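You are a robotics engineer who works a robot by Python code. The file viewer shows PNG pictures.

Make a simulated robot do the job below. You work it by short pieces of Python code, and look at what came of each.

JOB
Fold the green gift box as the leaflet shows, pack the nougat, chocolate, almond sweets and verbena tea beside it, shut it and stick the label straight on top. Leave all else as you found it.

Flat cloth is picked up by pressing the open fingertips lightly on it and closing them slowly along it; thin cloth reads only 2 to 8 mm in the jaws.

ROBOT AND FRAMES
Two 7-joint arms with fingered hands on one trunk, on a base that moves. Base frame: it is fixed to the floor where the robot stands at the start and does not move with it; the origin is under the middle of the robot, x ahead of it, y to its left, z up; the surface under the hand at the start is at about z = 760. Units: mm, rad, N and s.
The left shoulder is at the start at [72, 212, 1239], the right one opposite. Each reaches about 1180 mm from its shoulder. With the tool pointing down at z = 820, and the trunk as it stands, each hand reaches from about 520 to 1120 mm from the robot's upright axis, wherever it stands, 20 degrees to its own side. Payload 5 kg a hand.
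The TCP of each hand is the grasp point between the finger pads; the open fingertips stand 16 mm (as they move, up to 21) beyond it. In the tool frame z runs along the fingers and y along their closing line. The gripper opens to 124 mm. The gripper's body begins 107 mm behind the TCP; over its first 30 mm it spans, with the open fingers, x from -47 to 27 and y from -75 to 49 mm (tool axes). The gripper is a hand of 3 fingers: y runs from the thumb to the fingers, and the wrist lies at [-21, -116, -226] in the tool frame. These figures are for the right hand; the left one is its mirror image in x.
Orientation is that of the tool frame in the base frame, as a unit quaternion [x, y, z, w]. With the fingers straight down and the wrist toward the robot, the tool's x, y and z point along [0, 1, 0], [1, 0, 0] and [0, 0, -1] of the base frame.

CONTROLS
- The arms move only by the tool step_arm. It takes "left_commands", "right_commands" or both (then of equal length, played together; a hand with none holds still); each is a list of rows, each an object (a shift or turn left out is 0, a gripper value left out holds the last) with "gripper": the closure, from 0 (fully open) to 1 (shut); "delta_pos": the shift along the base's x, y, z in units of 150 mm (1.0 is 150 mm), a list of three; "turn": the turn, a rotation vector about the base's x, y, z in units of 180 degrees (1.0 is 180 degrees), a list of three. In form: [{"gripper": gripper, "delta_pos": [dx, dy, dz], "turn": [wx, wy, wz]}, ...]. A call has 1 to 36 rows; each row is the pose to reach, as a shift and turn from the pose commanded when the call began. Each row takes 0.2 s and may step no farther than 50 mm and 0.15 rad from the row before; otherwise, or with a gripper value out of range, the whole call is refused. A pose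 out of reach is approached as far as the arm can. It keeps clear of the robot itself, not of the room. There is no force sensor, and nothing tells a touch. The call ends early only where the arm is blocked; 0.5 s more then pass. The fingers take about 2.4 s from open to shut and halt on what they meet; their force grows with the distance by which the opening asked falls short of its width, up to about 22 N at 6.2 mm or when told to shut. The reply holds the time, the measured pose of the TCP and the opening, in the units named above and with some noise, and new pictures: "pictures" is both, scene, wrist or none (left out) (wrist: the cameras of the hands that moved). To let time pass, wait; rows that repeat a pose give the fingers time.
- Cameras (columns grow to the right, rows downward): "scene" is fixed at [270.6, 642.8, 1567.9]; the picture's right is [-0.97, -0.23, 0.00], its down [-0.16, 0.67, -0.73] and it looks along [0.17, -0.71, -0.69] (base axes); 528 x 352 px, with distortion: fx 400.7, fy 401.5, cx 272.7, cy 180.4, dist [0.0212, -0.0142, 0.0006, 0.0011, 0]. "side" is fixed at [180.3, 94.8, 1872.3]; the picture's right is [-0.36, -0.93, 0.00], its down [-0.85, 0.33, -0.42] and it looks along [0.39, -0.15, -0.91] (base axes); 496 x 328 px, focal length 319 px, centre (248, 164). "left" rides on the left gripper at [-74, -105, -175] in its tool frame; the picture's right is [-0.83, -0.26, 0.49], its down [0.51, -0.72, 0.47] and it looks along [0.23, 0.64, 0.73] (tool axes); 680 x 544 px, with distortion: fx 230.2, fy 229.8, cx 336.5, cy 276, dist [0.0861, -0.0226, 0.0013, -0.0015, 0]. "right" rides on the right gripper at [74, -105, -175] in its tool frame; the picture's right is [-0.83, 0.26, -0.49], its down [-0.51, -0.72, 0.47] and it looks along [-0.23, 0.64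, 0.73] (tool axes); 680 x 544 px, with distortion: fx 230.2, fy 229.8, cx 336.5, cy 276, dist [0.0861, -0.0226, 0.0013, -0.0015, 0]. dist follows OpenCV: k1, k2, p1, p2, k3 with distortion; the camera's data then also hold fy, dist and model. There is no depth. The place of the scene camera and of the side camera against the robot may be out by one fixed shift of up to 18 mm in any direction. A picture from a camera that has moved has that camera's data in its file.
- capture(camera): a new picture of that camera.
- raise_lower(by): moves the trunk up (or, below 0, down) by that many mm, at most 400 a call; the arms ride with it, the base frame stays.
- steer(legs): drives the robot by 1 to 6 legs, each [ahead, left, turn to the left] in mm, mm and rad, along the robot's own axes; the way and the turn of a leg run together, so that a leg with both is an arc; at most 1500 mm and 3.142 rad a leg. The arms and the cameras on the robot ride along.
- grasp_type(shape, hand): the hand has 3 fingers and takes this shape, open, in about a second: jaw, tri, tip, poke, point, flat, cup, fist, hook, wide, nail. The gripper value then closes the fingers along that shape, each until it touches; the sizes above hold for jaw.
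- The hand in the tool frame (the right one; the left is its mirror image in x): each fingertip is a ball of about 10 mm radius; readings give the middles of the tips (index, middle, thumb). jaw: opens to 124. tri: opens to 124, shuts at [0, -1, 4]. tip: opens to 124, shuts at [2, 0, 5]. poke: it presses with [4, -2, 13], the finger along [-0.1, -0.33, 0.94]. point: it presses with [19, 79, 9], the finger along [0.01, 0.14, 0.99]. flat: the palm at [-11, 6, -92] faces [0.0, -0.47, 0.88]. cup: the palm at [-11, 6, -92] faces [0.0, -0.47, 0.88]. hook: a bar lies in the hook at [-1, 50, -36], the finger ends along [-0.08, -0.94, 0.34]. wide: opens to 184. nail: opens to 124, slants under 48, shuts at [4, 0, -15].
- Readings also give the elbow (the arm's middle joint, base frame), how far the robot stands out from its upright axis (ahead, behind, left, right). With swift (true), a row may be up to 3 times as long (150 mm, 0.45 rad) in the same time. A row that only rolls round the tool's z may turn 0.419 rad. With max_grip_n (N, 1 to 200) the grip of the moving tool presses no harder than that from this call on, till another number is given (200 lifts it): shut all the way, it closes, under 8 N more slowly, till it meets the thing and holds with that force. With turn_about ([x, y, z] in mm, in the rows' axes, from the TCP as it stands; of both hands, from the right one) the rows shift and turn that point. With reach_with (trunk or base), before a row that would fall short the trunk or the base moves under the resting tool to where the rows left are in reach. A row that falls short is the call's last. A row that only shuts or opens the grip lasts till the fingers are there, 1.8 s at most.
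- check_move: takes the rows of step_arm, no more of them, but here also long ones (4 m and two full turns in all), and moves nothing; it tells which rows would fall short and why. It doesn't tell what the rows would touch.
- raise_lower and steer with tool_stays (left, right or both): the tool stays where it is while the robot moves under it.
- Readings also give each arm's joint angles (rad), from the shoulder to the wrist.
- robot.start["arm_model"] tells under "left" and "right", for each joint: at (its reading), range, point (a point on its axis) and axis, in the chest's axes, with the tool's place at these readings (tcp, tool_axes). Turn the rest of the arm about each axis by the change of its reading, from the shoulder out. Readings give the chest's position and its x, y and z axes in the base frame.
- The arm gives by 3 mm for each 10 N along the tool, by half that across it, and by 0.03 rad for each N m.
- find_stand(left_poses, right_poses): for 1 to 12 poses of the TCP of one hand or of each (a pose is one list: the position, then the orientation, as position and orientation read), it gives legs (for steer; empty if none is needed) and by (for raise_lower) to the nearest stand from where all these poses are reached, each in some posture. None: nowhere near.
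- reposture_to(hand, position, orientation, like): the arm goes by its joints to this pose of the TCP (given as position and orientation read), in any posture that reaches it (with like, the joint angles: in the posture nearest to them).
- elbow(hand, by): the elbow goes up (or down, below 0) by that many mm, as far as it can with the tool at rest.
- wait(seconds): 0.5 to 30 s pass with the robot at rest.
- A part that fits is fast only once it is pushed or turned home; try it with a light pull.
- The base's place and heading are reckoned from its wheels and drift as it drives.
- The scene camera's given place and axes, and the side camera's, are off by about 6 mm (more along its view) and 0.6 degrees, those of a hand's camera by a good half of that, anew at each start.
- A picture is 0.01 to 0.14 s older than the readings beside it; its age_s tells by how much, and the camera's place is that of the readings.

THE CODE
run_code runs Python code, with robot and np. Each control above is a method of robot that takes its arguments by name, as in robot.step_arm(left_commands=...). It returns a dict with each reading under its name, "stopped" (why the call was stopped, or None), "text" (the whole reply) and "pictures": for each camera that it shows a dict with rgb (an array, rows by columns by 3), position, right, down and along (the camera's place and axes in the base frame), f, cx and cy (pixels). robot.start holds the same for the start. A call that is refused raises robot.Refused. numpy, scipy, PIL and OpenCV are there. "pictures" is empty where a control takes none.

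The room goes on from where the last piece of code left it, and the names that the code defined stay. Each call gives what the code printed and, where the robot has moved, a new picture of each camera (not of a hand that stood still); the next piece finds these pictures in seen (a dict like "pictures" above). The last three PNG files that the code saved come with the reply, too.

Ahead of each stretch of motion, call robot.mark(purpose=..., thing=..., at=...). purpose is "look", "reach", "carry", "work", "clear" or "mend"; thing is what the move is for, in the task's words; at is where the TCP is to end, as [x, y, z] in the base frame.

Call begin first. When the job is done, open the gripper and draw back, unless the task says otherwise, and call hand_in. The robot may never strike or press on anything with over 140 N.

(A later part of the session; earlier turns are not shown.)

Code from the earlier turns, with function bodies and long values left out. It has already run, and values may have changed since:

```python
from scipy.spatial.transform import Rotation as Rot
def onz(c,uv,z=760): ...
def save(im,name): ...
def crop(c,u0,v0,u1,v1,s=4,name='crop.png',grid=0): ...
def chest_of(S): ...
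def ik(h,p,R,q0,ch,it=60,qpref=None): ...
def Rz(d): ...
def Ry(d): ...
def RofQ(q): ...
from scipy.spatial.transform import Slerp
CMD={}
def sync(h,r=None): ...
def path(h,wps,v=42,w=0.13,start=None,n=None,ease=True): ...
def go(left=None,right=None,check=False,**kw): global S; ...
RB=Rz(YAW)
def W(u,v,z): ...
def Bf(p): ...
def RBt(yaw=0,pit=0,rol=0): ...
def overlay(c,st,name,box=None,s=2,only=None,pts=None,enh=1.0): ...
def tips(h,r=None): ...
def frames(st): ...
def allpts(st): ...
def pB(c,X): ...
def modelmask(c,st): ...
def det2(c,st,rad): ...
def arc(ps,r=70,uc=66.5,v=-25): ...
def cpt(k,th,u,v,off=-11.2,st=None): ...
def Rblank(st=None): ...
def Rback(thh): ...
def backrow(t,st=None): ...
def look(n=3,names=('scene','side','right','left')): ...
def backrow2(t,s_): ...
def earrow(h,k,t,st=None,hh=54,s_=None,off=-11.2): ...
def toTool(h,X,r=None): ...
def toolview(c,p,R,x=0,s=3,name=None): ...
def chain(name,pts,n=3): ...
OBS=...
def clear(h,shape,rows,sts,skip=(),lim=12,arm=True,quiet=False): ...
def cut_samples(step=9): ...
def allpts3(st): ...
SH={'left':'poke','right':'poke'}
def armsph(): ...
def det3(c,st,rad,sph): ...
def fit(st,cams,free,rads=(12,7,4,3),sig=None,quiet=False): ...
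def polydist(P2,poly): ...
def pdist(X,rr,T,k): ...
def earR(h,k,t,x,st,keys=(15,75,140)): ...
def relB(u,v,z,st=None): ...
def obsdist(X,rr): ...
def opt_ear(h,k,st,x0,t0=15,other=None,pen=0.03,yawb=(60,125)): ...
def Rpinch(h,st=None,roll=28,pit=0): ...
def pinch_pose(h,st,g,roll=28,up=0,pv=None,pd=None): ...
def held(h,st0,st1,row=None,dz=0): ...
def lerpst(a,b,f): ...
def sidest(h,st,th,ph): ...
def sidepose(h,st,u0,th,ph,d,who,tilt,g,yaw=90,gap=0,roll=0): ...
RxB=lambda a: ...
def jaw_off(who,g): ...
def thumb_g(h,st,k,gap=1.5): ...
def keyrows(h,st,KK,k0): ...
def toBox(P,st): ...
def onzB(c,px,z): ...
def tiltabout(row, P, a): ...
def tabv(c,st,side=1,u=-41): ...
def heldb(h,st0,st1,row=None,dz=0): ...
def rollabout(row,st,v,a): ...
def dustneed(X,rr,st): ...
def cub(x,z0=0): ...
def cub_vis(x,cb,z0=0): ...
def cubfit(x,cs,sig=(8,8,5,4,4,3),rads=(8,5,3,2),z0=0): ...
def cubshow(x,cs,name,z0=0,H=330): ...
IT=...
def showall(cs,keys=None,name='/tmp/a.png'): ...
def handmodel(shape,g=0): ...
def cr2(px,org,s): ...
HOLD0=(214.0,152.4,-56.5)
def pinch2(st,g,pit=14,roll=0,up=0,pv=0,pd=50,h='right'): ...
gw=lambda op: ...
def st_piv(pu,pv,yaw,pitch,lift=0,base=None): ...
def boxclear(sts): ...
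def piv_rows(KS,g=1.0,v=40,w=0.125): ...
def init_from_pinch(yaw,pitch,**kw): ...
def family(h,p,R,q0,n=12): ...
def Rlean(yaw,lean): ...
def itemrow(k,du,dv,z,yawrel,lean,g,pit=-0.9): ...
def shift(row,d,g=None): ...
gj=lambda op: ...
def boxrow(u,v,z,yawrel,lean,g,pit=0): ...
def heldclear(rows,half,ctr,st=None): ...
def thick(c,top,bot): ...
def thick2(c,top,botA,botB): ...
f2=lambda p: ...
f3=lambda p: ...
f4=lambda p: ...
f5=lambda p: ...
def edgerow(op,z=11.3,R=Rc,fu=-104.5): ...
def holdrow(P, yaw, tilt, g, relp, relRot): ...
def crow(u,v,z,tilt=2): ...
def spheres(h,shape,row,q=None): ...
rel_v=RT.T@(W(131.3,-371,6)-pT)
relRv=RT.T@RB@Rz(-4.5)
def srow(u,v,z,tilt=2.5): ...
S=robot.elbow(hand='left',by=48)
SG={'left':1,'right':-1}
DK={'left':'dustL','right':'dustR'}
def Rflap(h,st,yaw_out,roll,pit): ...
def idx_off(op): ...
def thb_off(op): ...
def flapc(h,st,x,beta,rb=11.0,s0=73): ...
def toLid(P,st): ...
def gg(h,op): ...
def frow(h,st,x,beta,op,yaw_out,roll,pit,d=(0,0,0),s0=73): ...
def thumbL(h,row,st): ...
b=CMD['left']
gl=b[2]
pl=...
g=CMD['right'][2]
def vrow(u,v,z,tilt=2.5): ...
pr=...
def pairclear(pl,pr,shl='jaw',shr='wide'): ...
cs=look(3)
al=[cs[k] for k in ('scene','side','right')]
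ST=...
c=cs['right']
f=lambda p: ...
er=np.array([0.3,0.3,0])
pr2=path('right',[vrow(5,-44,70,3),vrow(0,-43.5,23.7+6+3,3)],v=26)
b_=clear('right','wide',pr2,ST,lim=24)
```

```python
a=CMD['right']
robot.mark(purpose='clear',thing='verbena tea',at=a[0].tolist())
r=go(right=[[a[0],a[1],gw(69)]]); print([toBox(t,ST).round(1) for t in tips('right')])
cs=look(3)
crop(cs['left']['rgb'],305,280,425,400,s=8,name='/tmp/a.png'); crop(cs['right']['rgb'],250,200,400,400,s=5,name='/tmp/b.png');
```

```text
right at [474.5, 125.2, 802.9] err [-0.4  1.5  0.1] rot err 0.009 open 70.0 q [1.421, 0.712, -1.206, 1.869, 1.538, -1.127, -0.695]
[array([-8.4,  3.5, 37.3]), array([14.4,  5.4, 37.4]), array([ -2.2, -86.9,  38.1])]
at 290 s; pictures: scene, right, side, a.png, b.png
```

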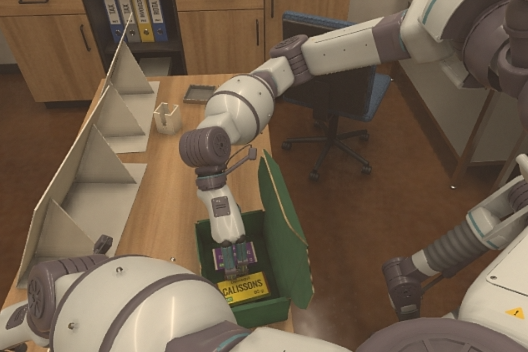

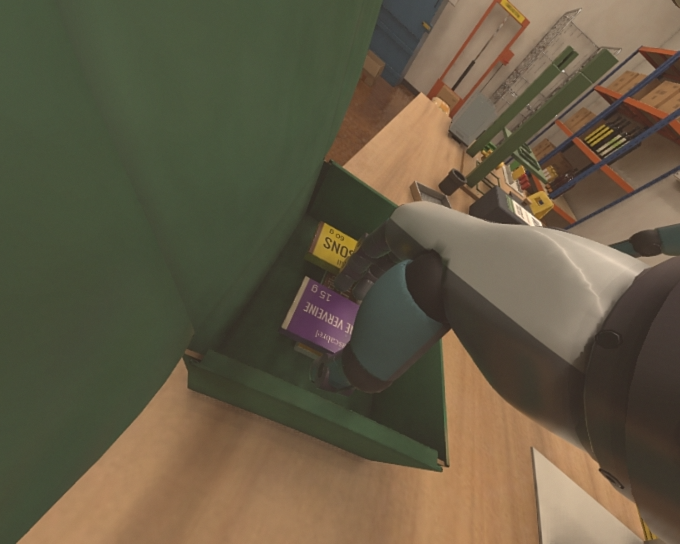

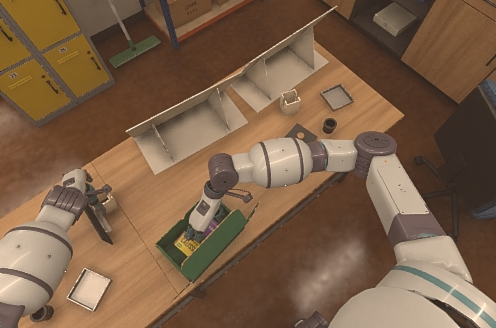

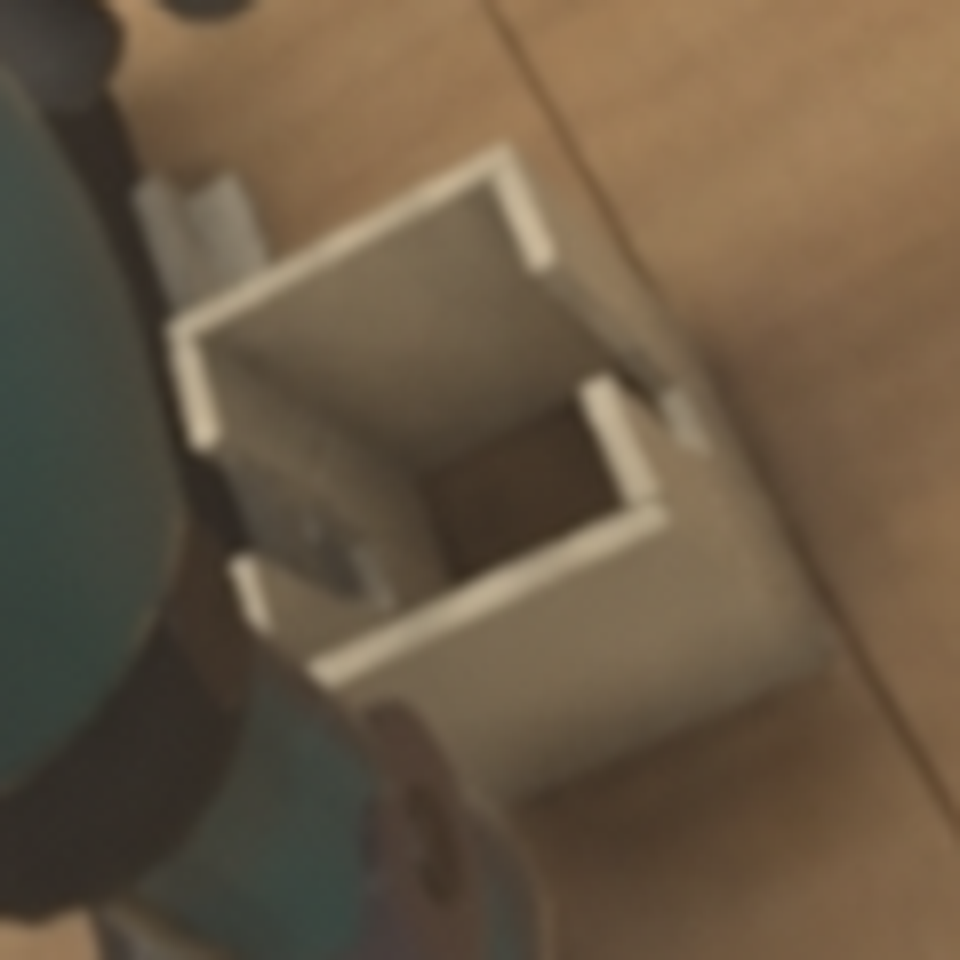

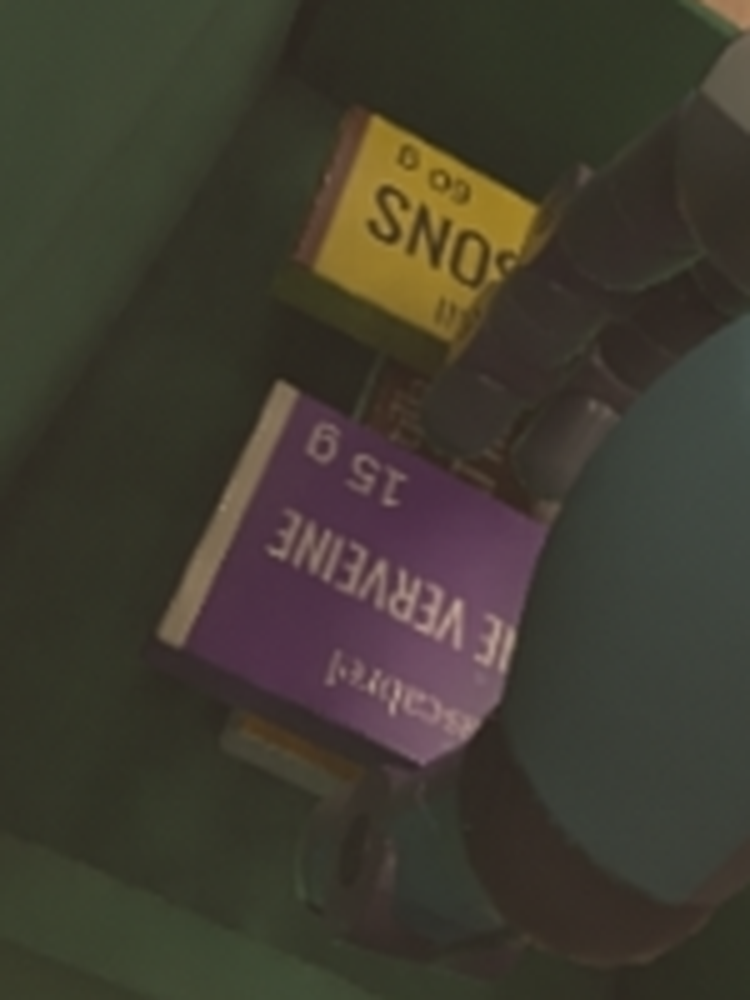

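```python
cl=cs['left']; f=lambda p:cr2(p,(305,280),8)
Pb=onzB(cl,f((835,665)),0); zs=np.arange(60,110,0.5); uv=pB(cl,Pb+np.c_[0*zs,0*zs,zs]); zt=zs[np.argmin(np.linalg.norm(uv-np.array(f((667,520))),axis=1))]; print(Pb,zt)
P=np.array([onzB(cl,f(p),86) for p in ((510,145),(667,520),(165,322))]); c_=(P[1]+P[2])/2; d=P[0]-P[1]; yw=np.degrees(np.arctan2(d[1],d[0])); print(P.round(1),c_,yw,np.linalg.norm(d),np.linalg.norm(P[0]-P[2]))
IT['holder']=np.array([c_[0],c_[1],yw,60,60,86]); OBS['holder']=(c_[0],c_[1],yw,30,30,86)
pl=path('left',[itemrow('holder',0,-2,105,0,0,gj(92),0),itemrow('holder',0,-2,68,0,0,gj(80),0)],v=14)
a=CMD['right']; g=a[2]
pr=path('right',[shift(a,(1,-1,30)),shift(a,(14,-3,78)),(W(60,-120,132),RBt(70,0),gw(74)),(W(50,-260,120),RBt(15,0),gw(80))],v=40)
print(len(pl),len(pr)); bl=clear('left','jaw',pl,ST,lim=16); br=clear('right','wide',pr,ST,lim=30); go(left=pl,right=pr,check=True);
```

```text
[299.2 179.1   0. ] 79.0
[[352.5 169.9  86. ]
 [296.9 176.8  86. ]
 [360.7 227.3  86. ]] [328.8 202.   86. ] -7.037771954651436 56.09220212262816 57.92653684644502
6 14
left [(6.8, 5, 'thumb', 'holder'), (9.4, 5, 'itip', 'holder'), (9.4, 5, 'ttip', 'holder'), (10.0, 5, 'mtip', 'holder'), (10.3, 5, 'middle', 'holder'), (10.8, 5, 'index', 'holder')]
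right [(14.6, 0, 'thumb', 'inR'), (14.6, 0, 'thumb', 'topR'), (16.5, 0, 'ttip', 'inR'), (18.2, 0, 'ttip', 'earFR'), (18.6, 0, 'thumb', 'earBR'), (19.0, 0, 'thumb', 'earFR'), (19.3, 0, 'ttip', 'earBR'), (20.6, 0, 'thumb', 'sideR'), (22.5, 0, 'ttip', 'sideR'), (22.8, 0, 'ttip', 'topR')]
every row is in reach
left fingertips at the last pose, as now bent (base frame): [[755.0, 441.0, 822.0], [750.0, 466.0, 822.0], [636.0, 424.0, 823.0]]
right fingertips at the last pose, as now bent (base frame): [[621.0, -58.0, 875.0], [637.0, -76.0, 875.0], [552.0, -116.0, 877.0]]
at 290 s; pictures: scene, side
```

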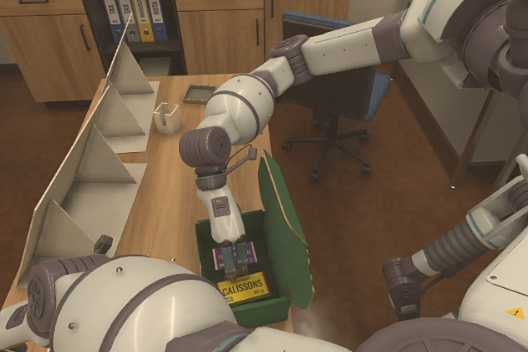

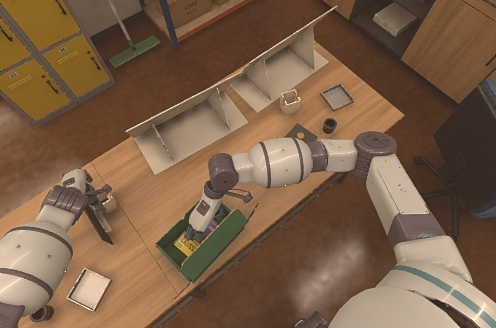

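```python
pl=path('left',[itemrow('holder',1.5,-1,105,0,0,gj(96),0),itemrow('holder',1.5,-1,66,0,0,gj(84),0)],v=12)
robot.mark(purpose='mend',thing='holder',at=pl[-1][0].tolist())
r=go(left=pl,right=pr); print(tips('left').round(1))
cs=look(2,('left','side')); crop(cs['left']['rgb'],290,250,450,420,s=6,name='/tmp/a.png');
```

```text
left at [697.4, 437.3, 825.1] err [ 0.8 -1.6 -0.9] rot err 0.004 open 84.3 q [2.162, 0.635, -2.14, 1.417, 1.134, -0.621, 1.012]
right at [589.0, -88.9, 880.3] err [-0.1  0.7  0.3] rot err 0.004 open 79.0 q [1.342, 1.196, -1.049, 2.218, 0.838, -1.11, 0.789]
[[380.8 184.   59.7]
 [384.1 208.6  60.1]
 [279.  205.4  61.2]]
at 293 s; pictures: scene, right, left, side, a.png
```

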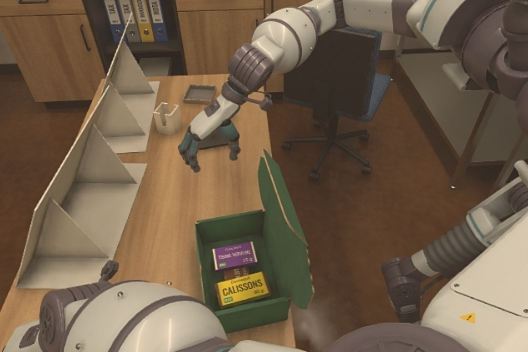

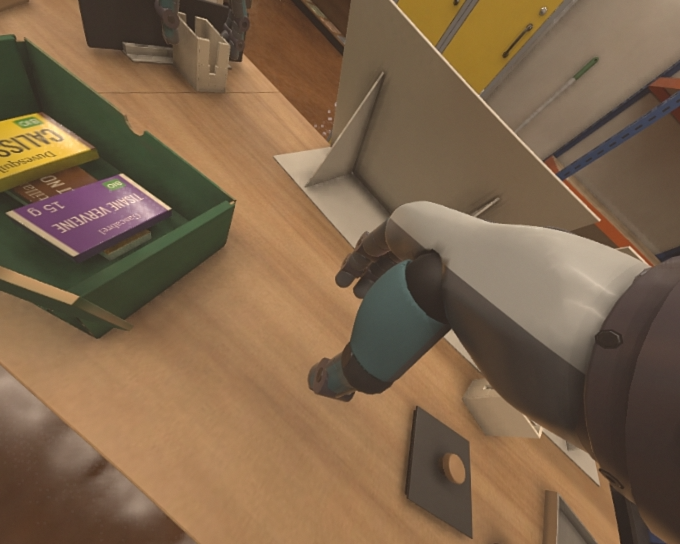

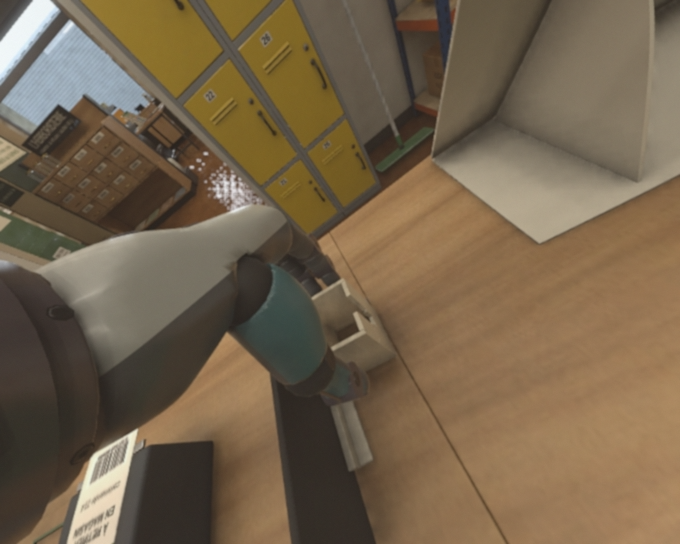

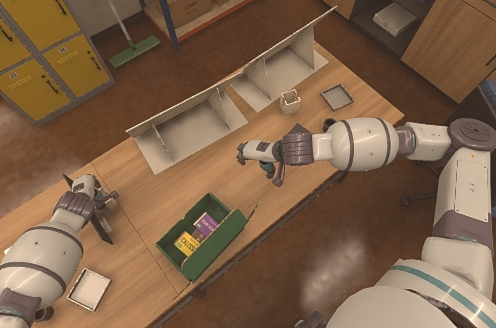

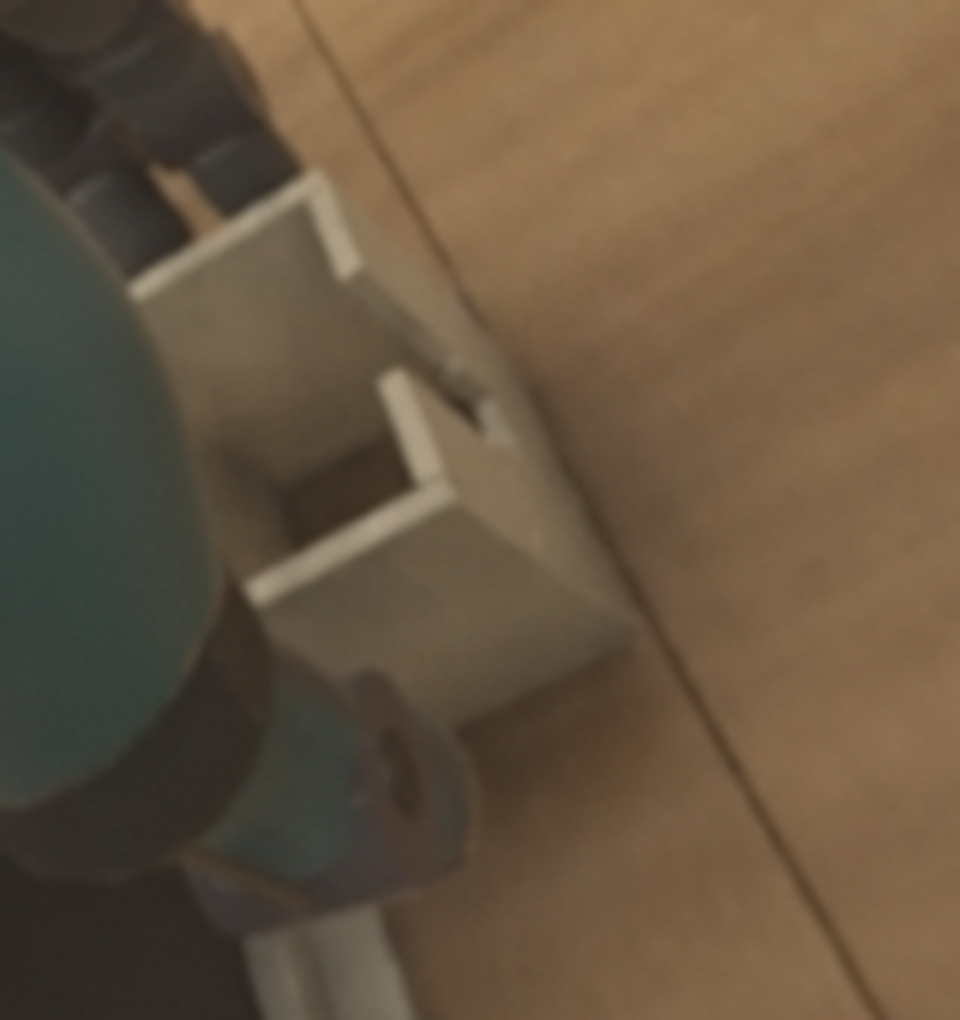

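```python
b=CMD['left']
robot.mark(purpose='mend',thing='holder',at=W(HOLD0[0],HOLD0[1],66).tolist())
r=go(left=[[b[0],b[1],gj(42)]],max_grip_n=12); print(tips('left').round(1))
if 50<S['left_opening']<62:
    b=CMD['left']; OBS.pop('holder'); yw0=IT['holder'][2]
    pl=path('left',[shift(b,(-1,-6,7)),(W(290,180,77),RBt(-20,0)),(W(HOLD0[0]+3,HOLD0[1]+1,76),RBt(HOLD0[2]+1,0)),(W(HOLD0[0],HOLD0[1],66),RBt(HOLD0[2],0))],v=28)
    b_=clear('left','jaw',pl,ST,lim=25); print(len(pl))
    if not b_ or min(d for d,i in b_.values())>10:
        r=go(left=pl); print(tips('left').round(1))
```

```text
left at [697.5, 437.2, 824.9] err [ 0.9 -1.7 -1.1] rot err 0.004 open 54.6 q [2.162, 0.634, -2.14, 1.417, 1.134, -0.621, 1.012]
[[365.8 185.8  59.6]
 [369.4 210.   59.5]
 [292.1 204.4  61.2]]
left []
9
left at [604.1, 353.2, 825.4] err [ 0.4 -0.7 -0.6] rot err 0.004 open 53.5 q [2.091, 0.789, -1.991, 1.587, 1.819, -0.543, -0.36]
[[227.  116.1  60.3]
 [247.2 130.5  60.3]
 [191.9 183.5  61.4]]
at 296 s; pictures: scene, left, side
```

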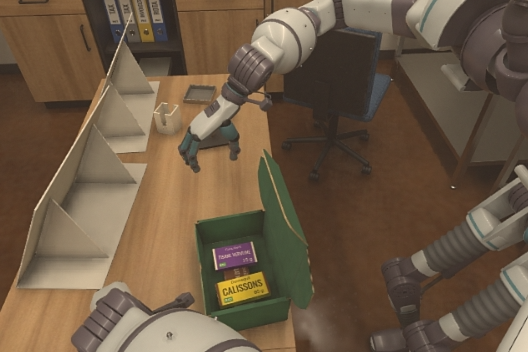

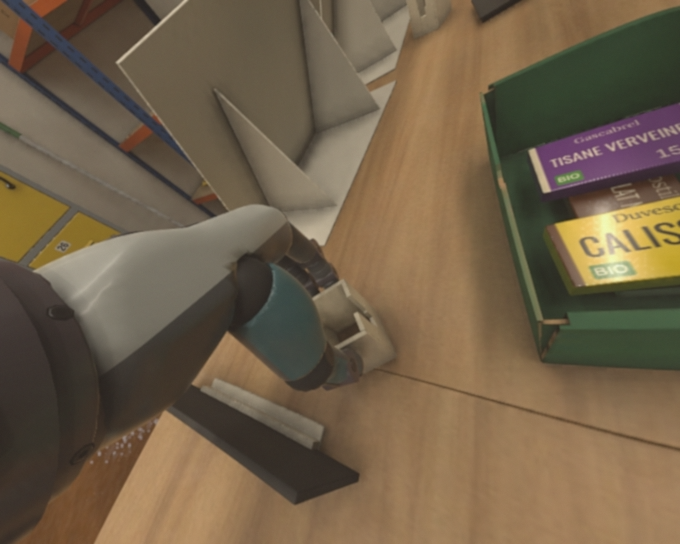

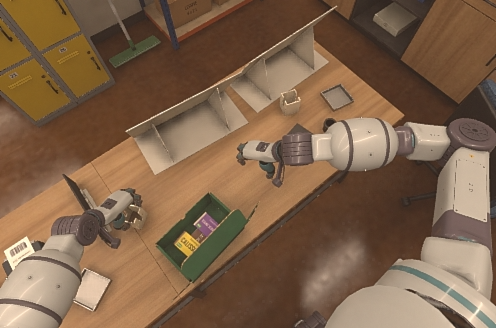

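```python
b=CMD['left']
robot.mark(purpose='clear',thing='holder',at=(b[0]+[0,0,120]).tolist())
r=go(left=[[b[0],b[1],gj(82)]],max_grip_n=200)
OBS['holder']=(HOLD0[0],HOLD0[1],HOLD0[2],30,30,86)
if S['left_opening']>76:
    S=robot.raise_lower(by=120); print(S['stopped']); sync('left'); sync('right')
    print(Bf(CMD['left'][0]),Bf(CMD['right'][0]),S['chest position'],S['chest axes'],S['left_joint angles'],S['right_joint angles'],S['trunk travel left (down, up)'])
cs=look(4); al=[cs[k] for k in ('scene','side','right','left')]
ST=fit(ST,al,['u','v','yaw','front','back','tuck','dustL','dustR','lid'],rads=(4,3,2),sig=dict(u=2,back=0.5,tuck=2,dustL=3,dustR=3,lid=1,front=2))
save(np.hstack([overlay(cs['left'],ST,None,(300,0,680,420),s=2),overlay(cs['right'],ST,None,(0,0,380,420),s=2)]),'/tmp/a.png')
```

```text
left at [603.9, 353.0, 825.7] err [ 0.2 -0.9 -0.3] rot err 0.004 open 82.0 q [2.091, 0.789, -1.991, 1.587, 1.819, -0.543, -0.358]
None
[215.3 152.4 181.5] [  50.8 -258.3  237.4] [-87.5, -59.4, 1364.9] [[0.9221, 0.3303, -0.2014], [-0.3372, 0.9414, 0.0], [0.1896, 0.0679, 0.9795]] [1.258, 0.689, -1.148, 1.386, 1.447, -0.981, -0.459] [0.841, 1.019, -0.747, 2.077, 0.824, -1.21, 0.599] [-544.0, 20.0]
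[136, 119, 28, 23] rms 0.87 {'u': '13.7(0.4)', 'v': '22.9(0.3)', 'yaw': '6.6(0.1)', 'front': '85.9(0.4)', 'back': '79.9(0.4)', 'tuck': '43.6(0.4)', 'dustL': '5.6(1.2)', 'dustR': '11.3(0.9)', 'lid': '-1.7(0.6)'}
at 300 s; pictures: scene, right, left, side, a.png
```

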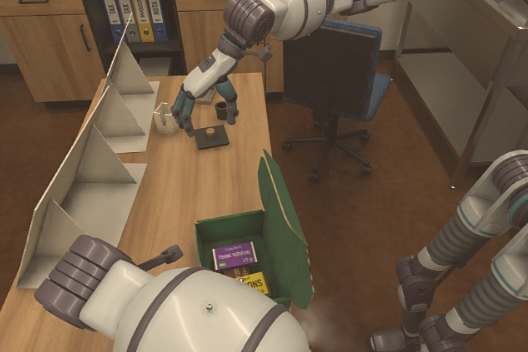

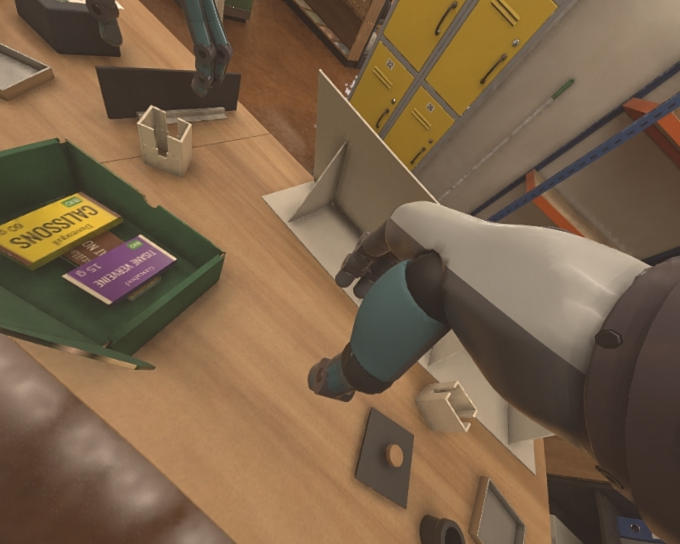

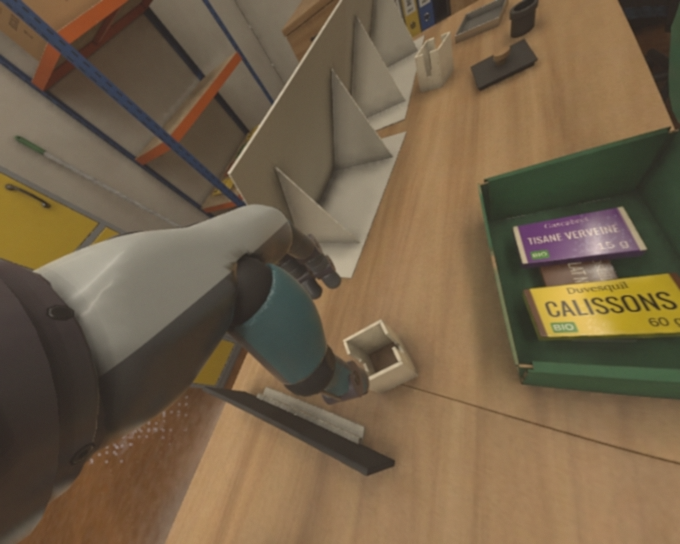

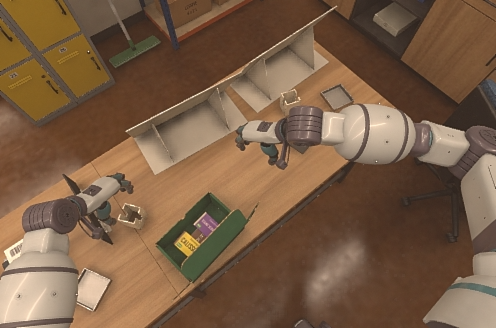

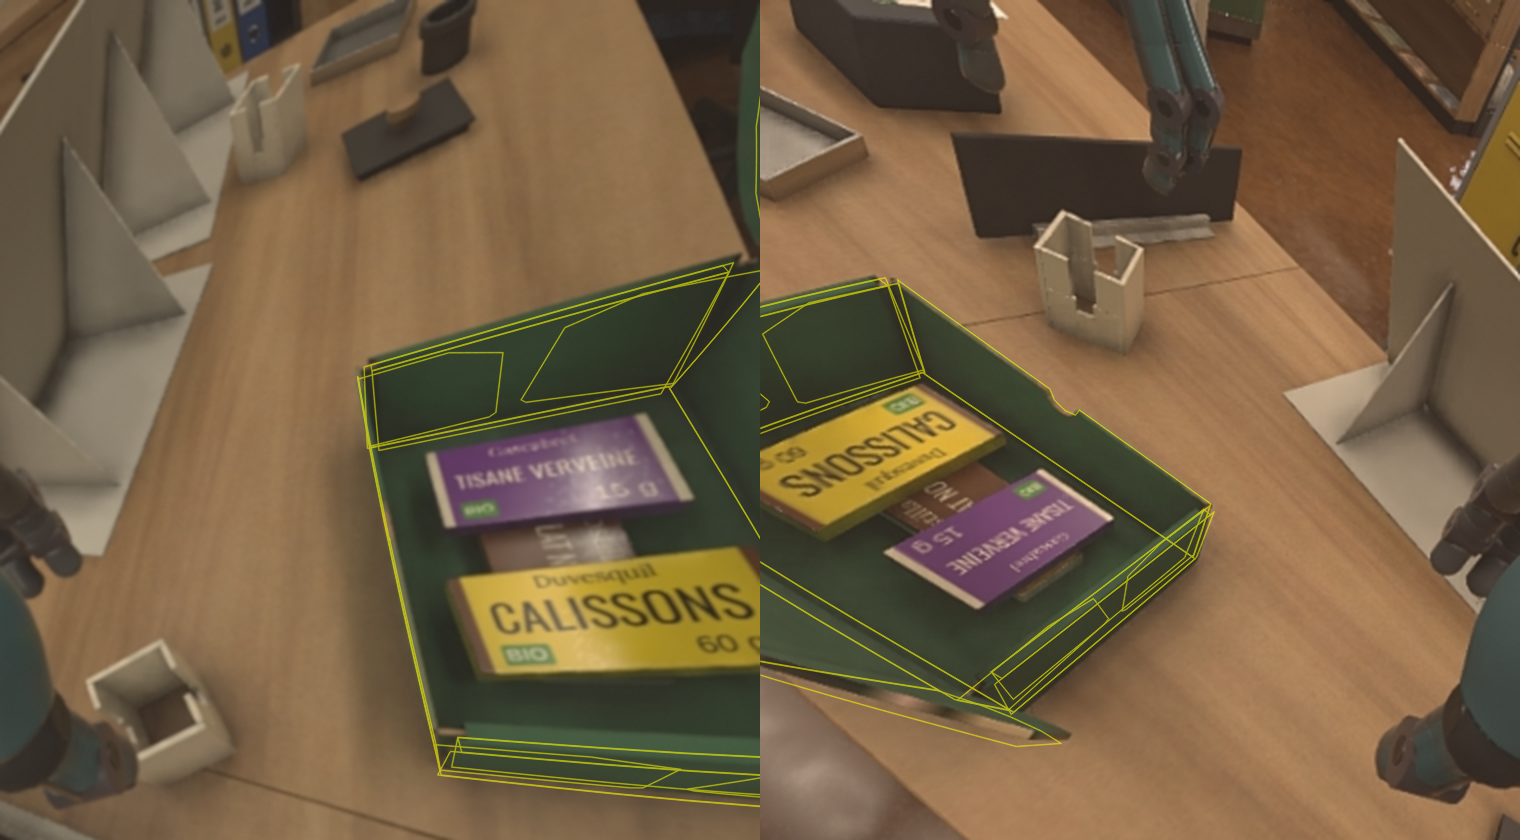

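```python
ch=chest_of(S)
def stal(al,th,st0=None):
    st0=st0 or ST; bk=min(al,36)/36*(85.5-st0['back'])
    return dict(st0,dustL=th if np.isscalar(th) else th[0],dustR=th if np.isscalar(th) else th[1],back=st0['back']+bk,lid=st0['lid']+al-bk)
for pit in (-8,):
  for h in ('left','right'):
    q=np.array(S[h+'_joint angles'])
    for f_ in np.linspace(0,1,6)[1:]:
        row=frow(h,ST,102,20,80,25,18,pit); q,ep,er,pts=ik(h,CMD[h][0]*(1-f_)+row[0]*f_,Slerp([0,1],Rot.from_matrix([CMD[h][1],row[1]]))(f_).as_matrix(),q,ch,it=20)
    for th,beta,al,op,yo,ro in ((ST[DK[h]],20,0,80,25,18),(45,55,0,80,25,20),(75,85,0,80,25,22),(97,107,0,80,25,22),(97,190,0,50,25,22),(97,190,30,50,25,22),(97,190,60,50,25,22)):
        st=stal(al,th)
        row=frow(h,st,104,beta,op,yo,ro,pit)
        q,ep,er,pts=ik(h,row[0],row[1],q,ch,it=30)
        S_=dict(S); S[h+'_joint angles']=q; b_=clear(h,'jaw',[row],st,lim=14,quiet=True); S.update(S_)
        print(h,round(th),al,'thumb',thumbL(h,row,st).round(),'q',q.round(2),round(ep),'elbow',Bf(pts[3]).round(),'wrist',Bf(pts[5]).round(),{k:v[0] for k,v in b_.items()})
```

```text
left 6 0 thumb [103. 160. -91.] q [ 0.2  1.  -0.8  2.5 -0.3 -1.3  1.9] 39 elbow [-543.  595.  316.] wrist [-329.  208.  313.] {('index', 'dustL'): 6.5, ('itip', 'dustL'): -0.8}
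left 45 0 thumb [104. 140. -46.] q [ 0.2  0.9 -0.7  2.5 -0.1 -1.4  1.7] 14 elbow [-525.  572.  289.] wrist [-293.  199.  345.] {('index', 'dustL'): 7.5, ('itip', 'dustL'): -0.3}
left 75 0 thumb [105. 108. -27.] q [ 0.2  0.8 -0.6  2.5 -0.1 -1.4  1.6] 0 elbow [-522.  532.  247.] wrist [-281.  176.  358.] {('index', 'dustL'): 8.3, ('itip', 'dustL'): -0.2}
left 97 0 thumb [105.  81. -24.] q [ 0.2  0.7 -0.6  2.5 -0.2 -1.4  1.5] 0 elbow [-524.  485.  209.] wrist [-276.  150.  359.] {('thumb', 'lid'): 10.2, ('ttip', 'lid'): 12.3, ('thumb', 'tuck'): 10.2, ('index', 'dustL'): 7.6, ('itip', 'dustL'): -0.2, ('thumb', 'dustL'): 12.2}
left 97 0 thumb [104.  94. -11.] q [ 0.2  0.6 -0.6  2.5 -0.2 -1.4  1.5] 0 elbow [-544.  474.  201.] wrist [-277.  157.  358.] {('thumb', 'lid'): 2.2, ('ttip', 'lid'): -0.7, ('thumb', 'tuck'): 6.8, ('index', 'dustL'): 8.2, ('itip', 'dustL'): -0.2, ('thumb', 'dustL'): 5.7, ('ttip', 'dustL'): 7.4}
left 97 30 thumb [104.  94. -11.] q [ 0.6  0.7 -0.6  2.2  0.6 -1.7  1.5] 0 elbow [-376.  494.  259.] wrist [-109.  176.  414.] {('thumb', 'lid'): 2.2, ('ttip', 'lid'): -0.7, ('thumb', 'tuck'): 6.8, ('index', 'dustL'): 8.2, ('itip', 'dustL'): -0.2, ('thumb', 'dustL'): 5.7, ('ttip', 'dustL'): 7.4}
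left 97 60 thumb [104.  94. -11.] q [ 1.1  0.7 -1.   1.7  1.2 -1.7  1.5] 0 elbow [-260.  502.  363.] wrist [ 59. 196. 380.] {('thumb', 'lid'): 2.2, ('ttip', 'lid'): -0.7, ('thumb', 'tuck'): 6.8, ('index', 'dustL'): 8.2, ('itip', 'dustL'): -0.2, ('thumb', 'dustL'): 5.7, ('ttip', 'dustL'): 7.4}
right 11 0 thumb [ 103. -159.  -83.] q [ 0.2  1.  -0.6  2.5 -0.  -1.1  1.6] 0 elbow [-539. -601.  318.] wrist [-291. -236.  349.] {('index', 'dustR'): 6.5, ('itip', 'dustR'): -0.8}
right 45 0 thumb [ 104. -140.  -46.] q [ 0.2  0.9 -0.6  2.4  0.1 -1.2  1.5] 0 elbow [-514. -573.  286.] wrist [-255. -220.  356.] {('index', 'dustR'): 7.5, ('itip', 'dustR'): -0.3}
right 75 0 thumb [ 105. -108.  -27.] q [ 0.3  0.8 -0.6  2.4  0.1 -1.2  1.4] 0 elbow [-495. -540.  254.] wrist [-239. -194.  358.] {('index', 'dustR'): 8.3, ('itip', 'dustR'): -0.2}
right 97 0 thumb [105. -81. -24.] q [ 0.3  0.7 -0.6  2.4  0.  -1.3  1.4] 0 elbow [-489. -509.  229.] wrist [-240. -166.  359.] {('thumb', 'lid'): 10.2, ('ttip', 'lid'): 12.3, ('thumb', 'tuck'): 10.2, ('index', 'dustR'): 7.6, ('itip', 'dustR'): -0.2, ('thumb', 'dustR'): 12.2}
right 97 0 thumb [104. -94. -11.] q [ 0.3  0.7 -0.6  2.4  0.  -1.2  1.4] 0 elbow [-496. -511.  229.] wrist [-239. -174.  358.] {('thumb', 'lid'): 2.2, ('ttip', 'lid'): -0.7, ('thumb', 'tuck'): 6.8, ('index', 'dustR'): 8.2, ('itip', 'dustR'): -0.2, ('thumb', 'dustR'): 5.7, ('ttip', 'dustR'): 7.4}
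right 97 30 thumb [104. -94. -11.] q [ 0.8  0.7 -0.8  2.1  0.7 -1.6  1.4] 0 elbow [-324. -497.  292.] wrist [ -71. -154.  414.] {('thumb', 'lid'): 2.2, ('ttip', 'lid'): -0.7, ('thumb', 'tuck'): 6.8, ('index', 'dustR'): 8.2, ('itip', 'dustR'): -0.2, ('thumb', 'dustR'): 5.7, ('ttip', 'dustR'): 7.4}
right 97 60 thumb [104. -94. -11.] q [ 1.2  0.6 -1.2  1.6  1.2 -1.6  1.4] 0 elbow [-204. -459.  388.] wrist [  97. -135.  380.] {('thumb', 'lid'): 2.2, ('ttip', 'lid'): -0.7, ('thumb', 'tuck'): 6.8, ('index', 'dustR'): 8.2, ('itip', 'dustR'): -0.2, ('thumb', 'dustR'): 5.7, ('ttip', 'dustR'): 7.4}
at 300 s; pictures: none, as the robot has not moved
```

```python
def edgepose(h,st,th,th0,pen=0.0,op=80,d=(0,0,0)):
    f=np.clip((th-th0)/(99-th0),0,1); yo=15+15*f; ro=27-4*f; pit=14-19*f
    beta=(20-th0)+(th-th0)+(yo-15)
    return frow(h,dict(st,**{DK[h]:th}),103,beta,op,yo,ro,pit,d=np.array(d,float)+[0,-SG[h]*pen,0])
def gconv(h,row): 
    op=124*(1-row[2]); return [row[0],row[1],gw(op+1.5) if SH[h]=='wide' else row[2]]
pre={h:gconv(h,edgepose(h,ST,ST[DK[h]],ST[DK[h]],d=(-6,SG[h]*13,0))) for h in SG}
pl=path('left',[(W(70,275,215),RBt(-15,0,-12),gj(80)),shift(pre['left'],(45,45,10)),shift(pre['left'],(4,22,0)),pre['left']],v=40)
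pr=path('right',[shift(pre['right'],(55,-42,18)),shift(pre['right'],(4,-22,0)),pre['right']],n=len(pl))
print(len(pl)); clear('left','jaw',pl,ST,lim=30); clear('right','wide',pr,ST,lim=30); pairclear(pl,pr)
fl=[edgepose('left',ST,t,ST['dustL']) for t in (6,25,45,70,99)]; fr=[gconv('right',edgepose('right',ST,t,ST['dustR'])) for t in (12,25,45,70,99)]
pairclear(pl+fl,pr+fr)
go(left=pl+fl,right=pr+fr,check=True);
```

```text
14
left [(13.3, 13, 'itip', 'dustL'), (21.3, 13, 'index', 'dustL')]
right [(12.9, 13, 'itip', 'dustR'), (21.6, 13, 'index', 'dustR')]
pair (349, 13, 'cam', 'cam') [ 0.7  1.4 -1.1  2.5  0.5 -1.   1.9] [ 0.4  1.2 -0.6  2.4  0.7 -1.   1.4]
pair (71, 18, 'cam', 'cam') [ 0.7  0.9 -1.1  2.5  0.  -1.6  2. ] [ 0.5  0.8 -0.8  2.4  0.1 -1.4  1.6]
left hand would fall short: row 13, 14, 15, 16 (row 13: joint 4 at its end (1 is at the shoulder); short by 11.0 mm and 0.0 rad; another posture of the arm reaches the last pose; with reach_with the robot looks for a place from which the rows are in reach)
left fingertips at the last pose, as now bent (base frame): [[369.0, 242.0, 960.0], [352.0, 257.0, 949.0], [303.0, 165.0, 950.0]]
right fingertips at the last pose, as now bent (base frame): [[469.0, 44.0, 959.0], [469.0, 23.0, 948.0], [370.0, 39.0, 950.0]]
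at 300 s; pictures: scene, side
```

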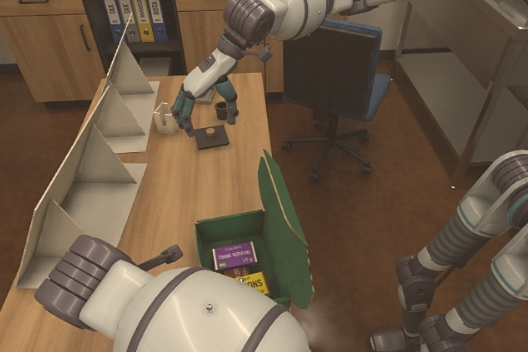

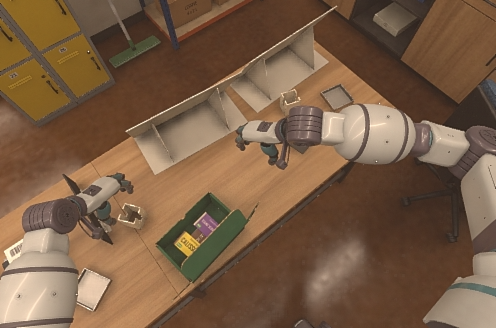

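```python
def edgepose(h,st,th,th0,pen=0.0,d=(0,0,0),op=None):
    f=float(np.clip((th-th0)/(99-th0),0,1)); yo=12+18*f; ro=18+5*f; pit=26-30*f; op=op or 58+22*f
    beta=(24-th0)+(th-th0)+(yo-12)
    return frow(h,dict(st,**{DK[h]:th}),100+3*f,beta,op,yo,ro,pit,d=np.array(d,float)+[0,-SG[h]*pen,0])
pre={h:gconv(h,edgepose(h,ST,ST[DK[h]],ST[DK[h]],d=(-5,SG[h]*13,0))) for h in SG}
pl=path('left',[(W(70,275,215),RBt(-15,5,-10),gj(70)),shift(pre['left'],(45,42,10)),shift(pre['left'],(4,20,0)),pre['left']],v=40)
pr=path('right',[shift(pre['right'],(55,-42,18)),shift(pre['right'],(4,-20,0)),pre['right']],n=len(pl))
print(len(pl)); clear('left','jaw',pl,ST,lim=30); clear('right','wide',pr,ST,lim=30)
fl=[edgepose('left',ST,t,ST['dustL']) for t in (6,25,45,70,99)]; fr=[gconv('right',edgepose('right',ST,t,ST['dustR'])) for t in (12,25,45,70,99)]
pairclear(pl+fl,pr+fr)
clear('left','jaw',fl,[stal(0,t) for t in (6,25,45,70,99)],lim=16); print([thumbL('left',r_,ST).round() for r_ in fl])
go(left=pl+fl,right=pr+fr,check=True);
```

```text
14
left [(13.1, 13, 'itip', 'dustL'), (18.1, 13, 'index', 'dustL')]
right [(12.8, 13, 'itip', 'dustR'), (19.0, 13, 'index', 'dustR')]
pair (71, 18, 'cam', 'cam') [ 0.8  0.9 -1.2  2.5  0.1 -1.6  2.1] [ 0.5  0.8 -0.8  2.4  0.1 -1.4  1.6]
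left [(-0.8, 0, 'itip', 'dustL'), (6.3, 2, 'index', 'dustL'), (8.4, 4, 'thumb', 'lid'), (8.4, 4, 'thumb', 'tuck'), (11.5, 3, 'thumb', 'dustL'), (11.8, 3, 'ttip', 'dustL'), (11.8, 3, 'ttip', 'lid')]
[array([138., 185., -64.]), array([134., 173., -48.]), array([129., 152., -33.]), array([123., 117., -23.]), array([115.,  72., -25.])]
every row is in reach
left fingertips at the last pose, as now bent (base frame): [[368.0, 242.0, 960.0], [351.0, 256.0, 949.0], [302.0, 165.0, 952.0]]
right fingertips at the last pose, as now bent (base frame): [[468.0, 43.0, 959.0], [468.0, 22.0, 948.0], [369.0, 38.0, 951.0]]
at 300 s; pictures: scene, side
```

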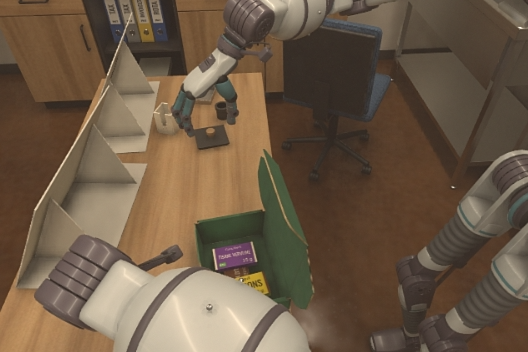

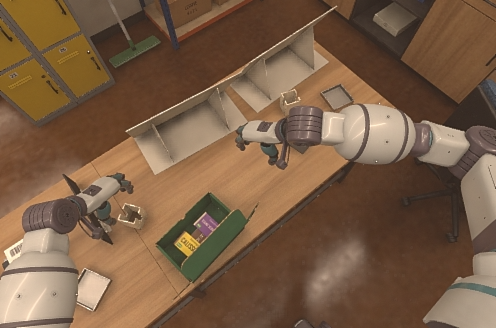

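```python
crop(cs['scene']['rgb'],270,0,410,190,s=5,name='/tmp/a.png'); crop(cs['side']['rgb'],400,70,496,260,s=5,name='/tmp/b.png')
print(onz(cs['scene'],(331,139),90))
for z in (800,900,1000,1100): print(z,[Bf(onz(cs['scene'],p,z)).round() for p in ((283,18),(390,22))],Bf(onz(cs['side'],(434,137),z)).round())
```

```text
[  353.3 -1273.3    90. ]
800 [array([ -279., -1337.,    40.]), array([ -761., -1230.,    40.])] [-276. -884.   40.]
900 [array([ -243., -1090.,   140.]), array([-662., -997.,  140.])] [-275. -796.  140.]
1000 [array([-207., -843.,  240.]), array([-562., -765.,  240.])] [-275. -708.  240.]
1100 [array([-171., -597.,  340.]), array([-463., -532.,  340.])] [-275. -621.  340.]
at 300 s; pictures: a.png, b.png
```

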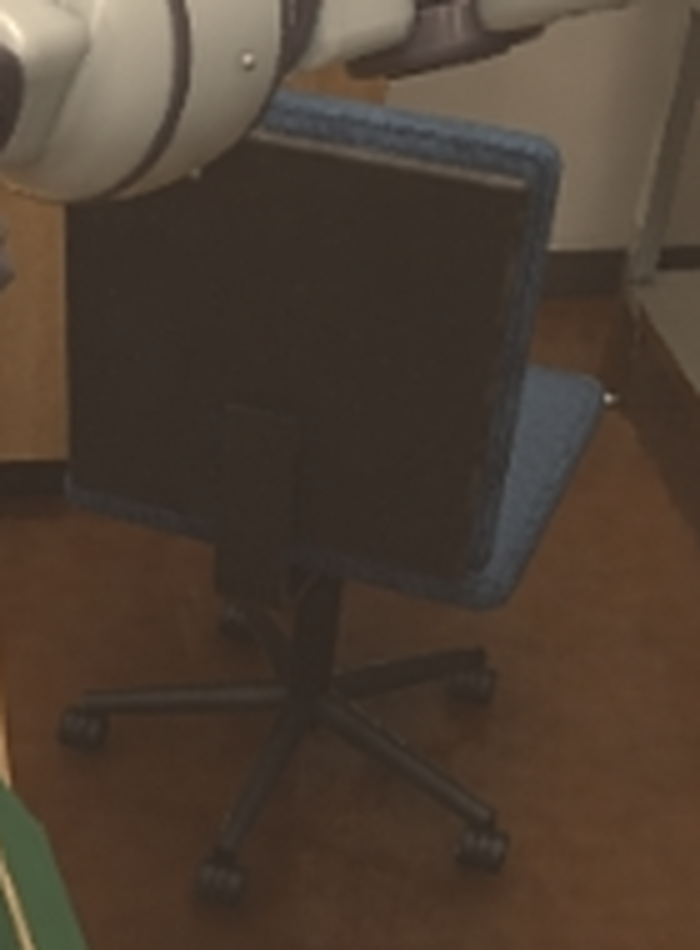

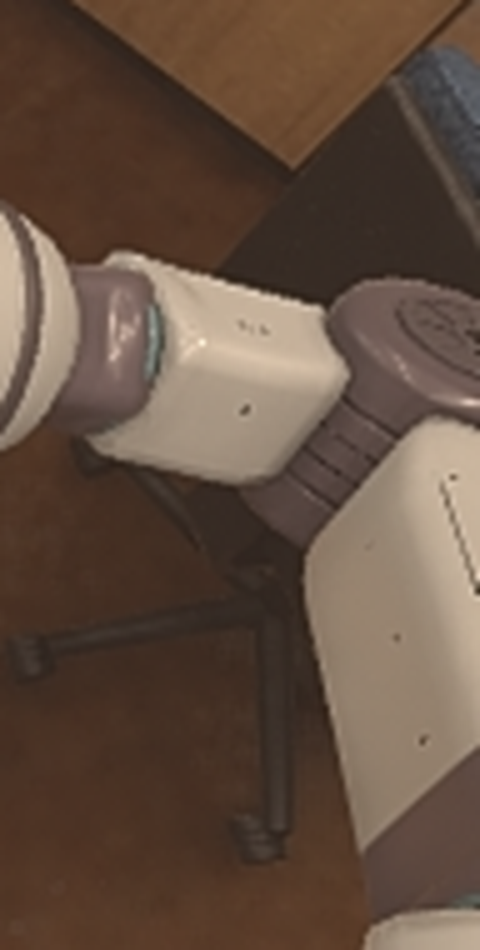

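```python
robot.mark(purpose='reach',thing='dust flaps of the gift box',at=pl[-1][0].tolist())
r=go(left=pl,right=pr)
for h in SG: print(h,[toLid(t,ST).round(1) for t in tips(h)],Bf(np.array(S[h+'_elbow'])).round())
cs=look(4); al=[cs[k] for k in ('scene','side','right','left')]
T_=[tips(h) for h in SG]; pts=np.vstack(T_)
save(np.hstack([overlay(cs['left'],ST,None,(280,160,560,440),s=2.7,pts=pts,enh=1.5),overlay(cs['right'],ST,None,(120,160,400,440),s=2.7,pts=pts,enh=1.3)]),'/tmp/a.png')
save(np.hstack([overlay(cs['scene'],ST,None,(230,120,350,330),s=4,pts=pts),overlay(cs['side'],ST,None,(140,170,290,320),s=5.6,pts=pts)]),'/tmp/b.png')
```

```text
left at [231.4, 282.6, 957.0] err [-1.5 -0.7  2.6] rot err 0.008 open 58.3 q [0.878, 1.276, -1.101, 2.468, 0.773, -1.283, 1.655]
right at [424.8, -83.8, 959.2] err [ 0.2 -0.6  2.9] rot err 0.015 open 59.8 q [0.641, 1.052, -0.702, 2.313, 0.873, -1.398, 1.196]
left [array([103.7, 205.6,  -1.5]), array([ 99.4, 228.8,  -9.9]), array([141.4, 197.7, -70.8])] [-439.  659.  480.]
right [array([ 103.6, -205.7,    7.8]), array([  98.8, -227.4,    2.3]), array([ 141.9, -197.6,  -60.6])] [-428. -621.  382.]
at 304 s; pictures: scene, right, left, side, a.png, b.png
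```

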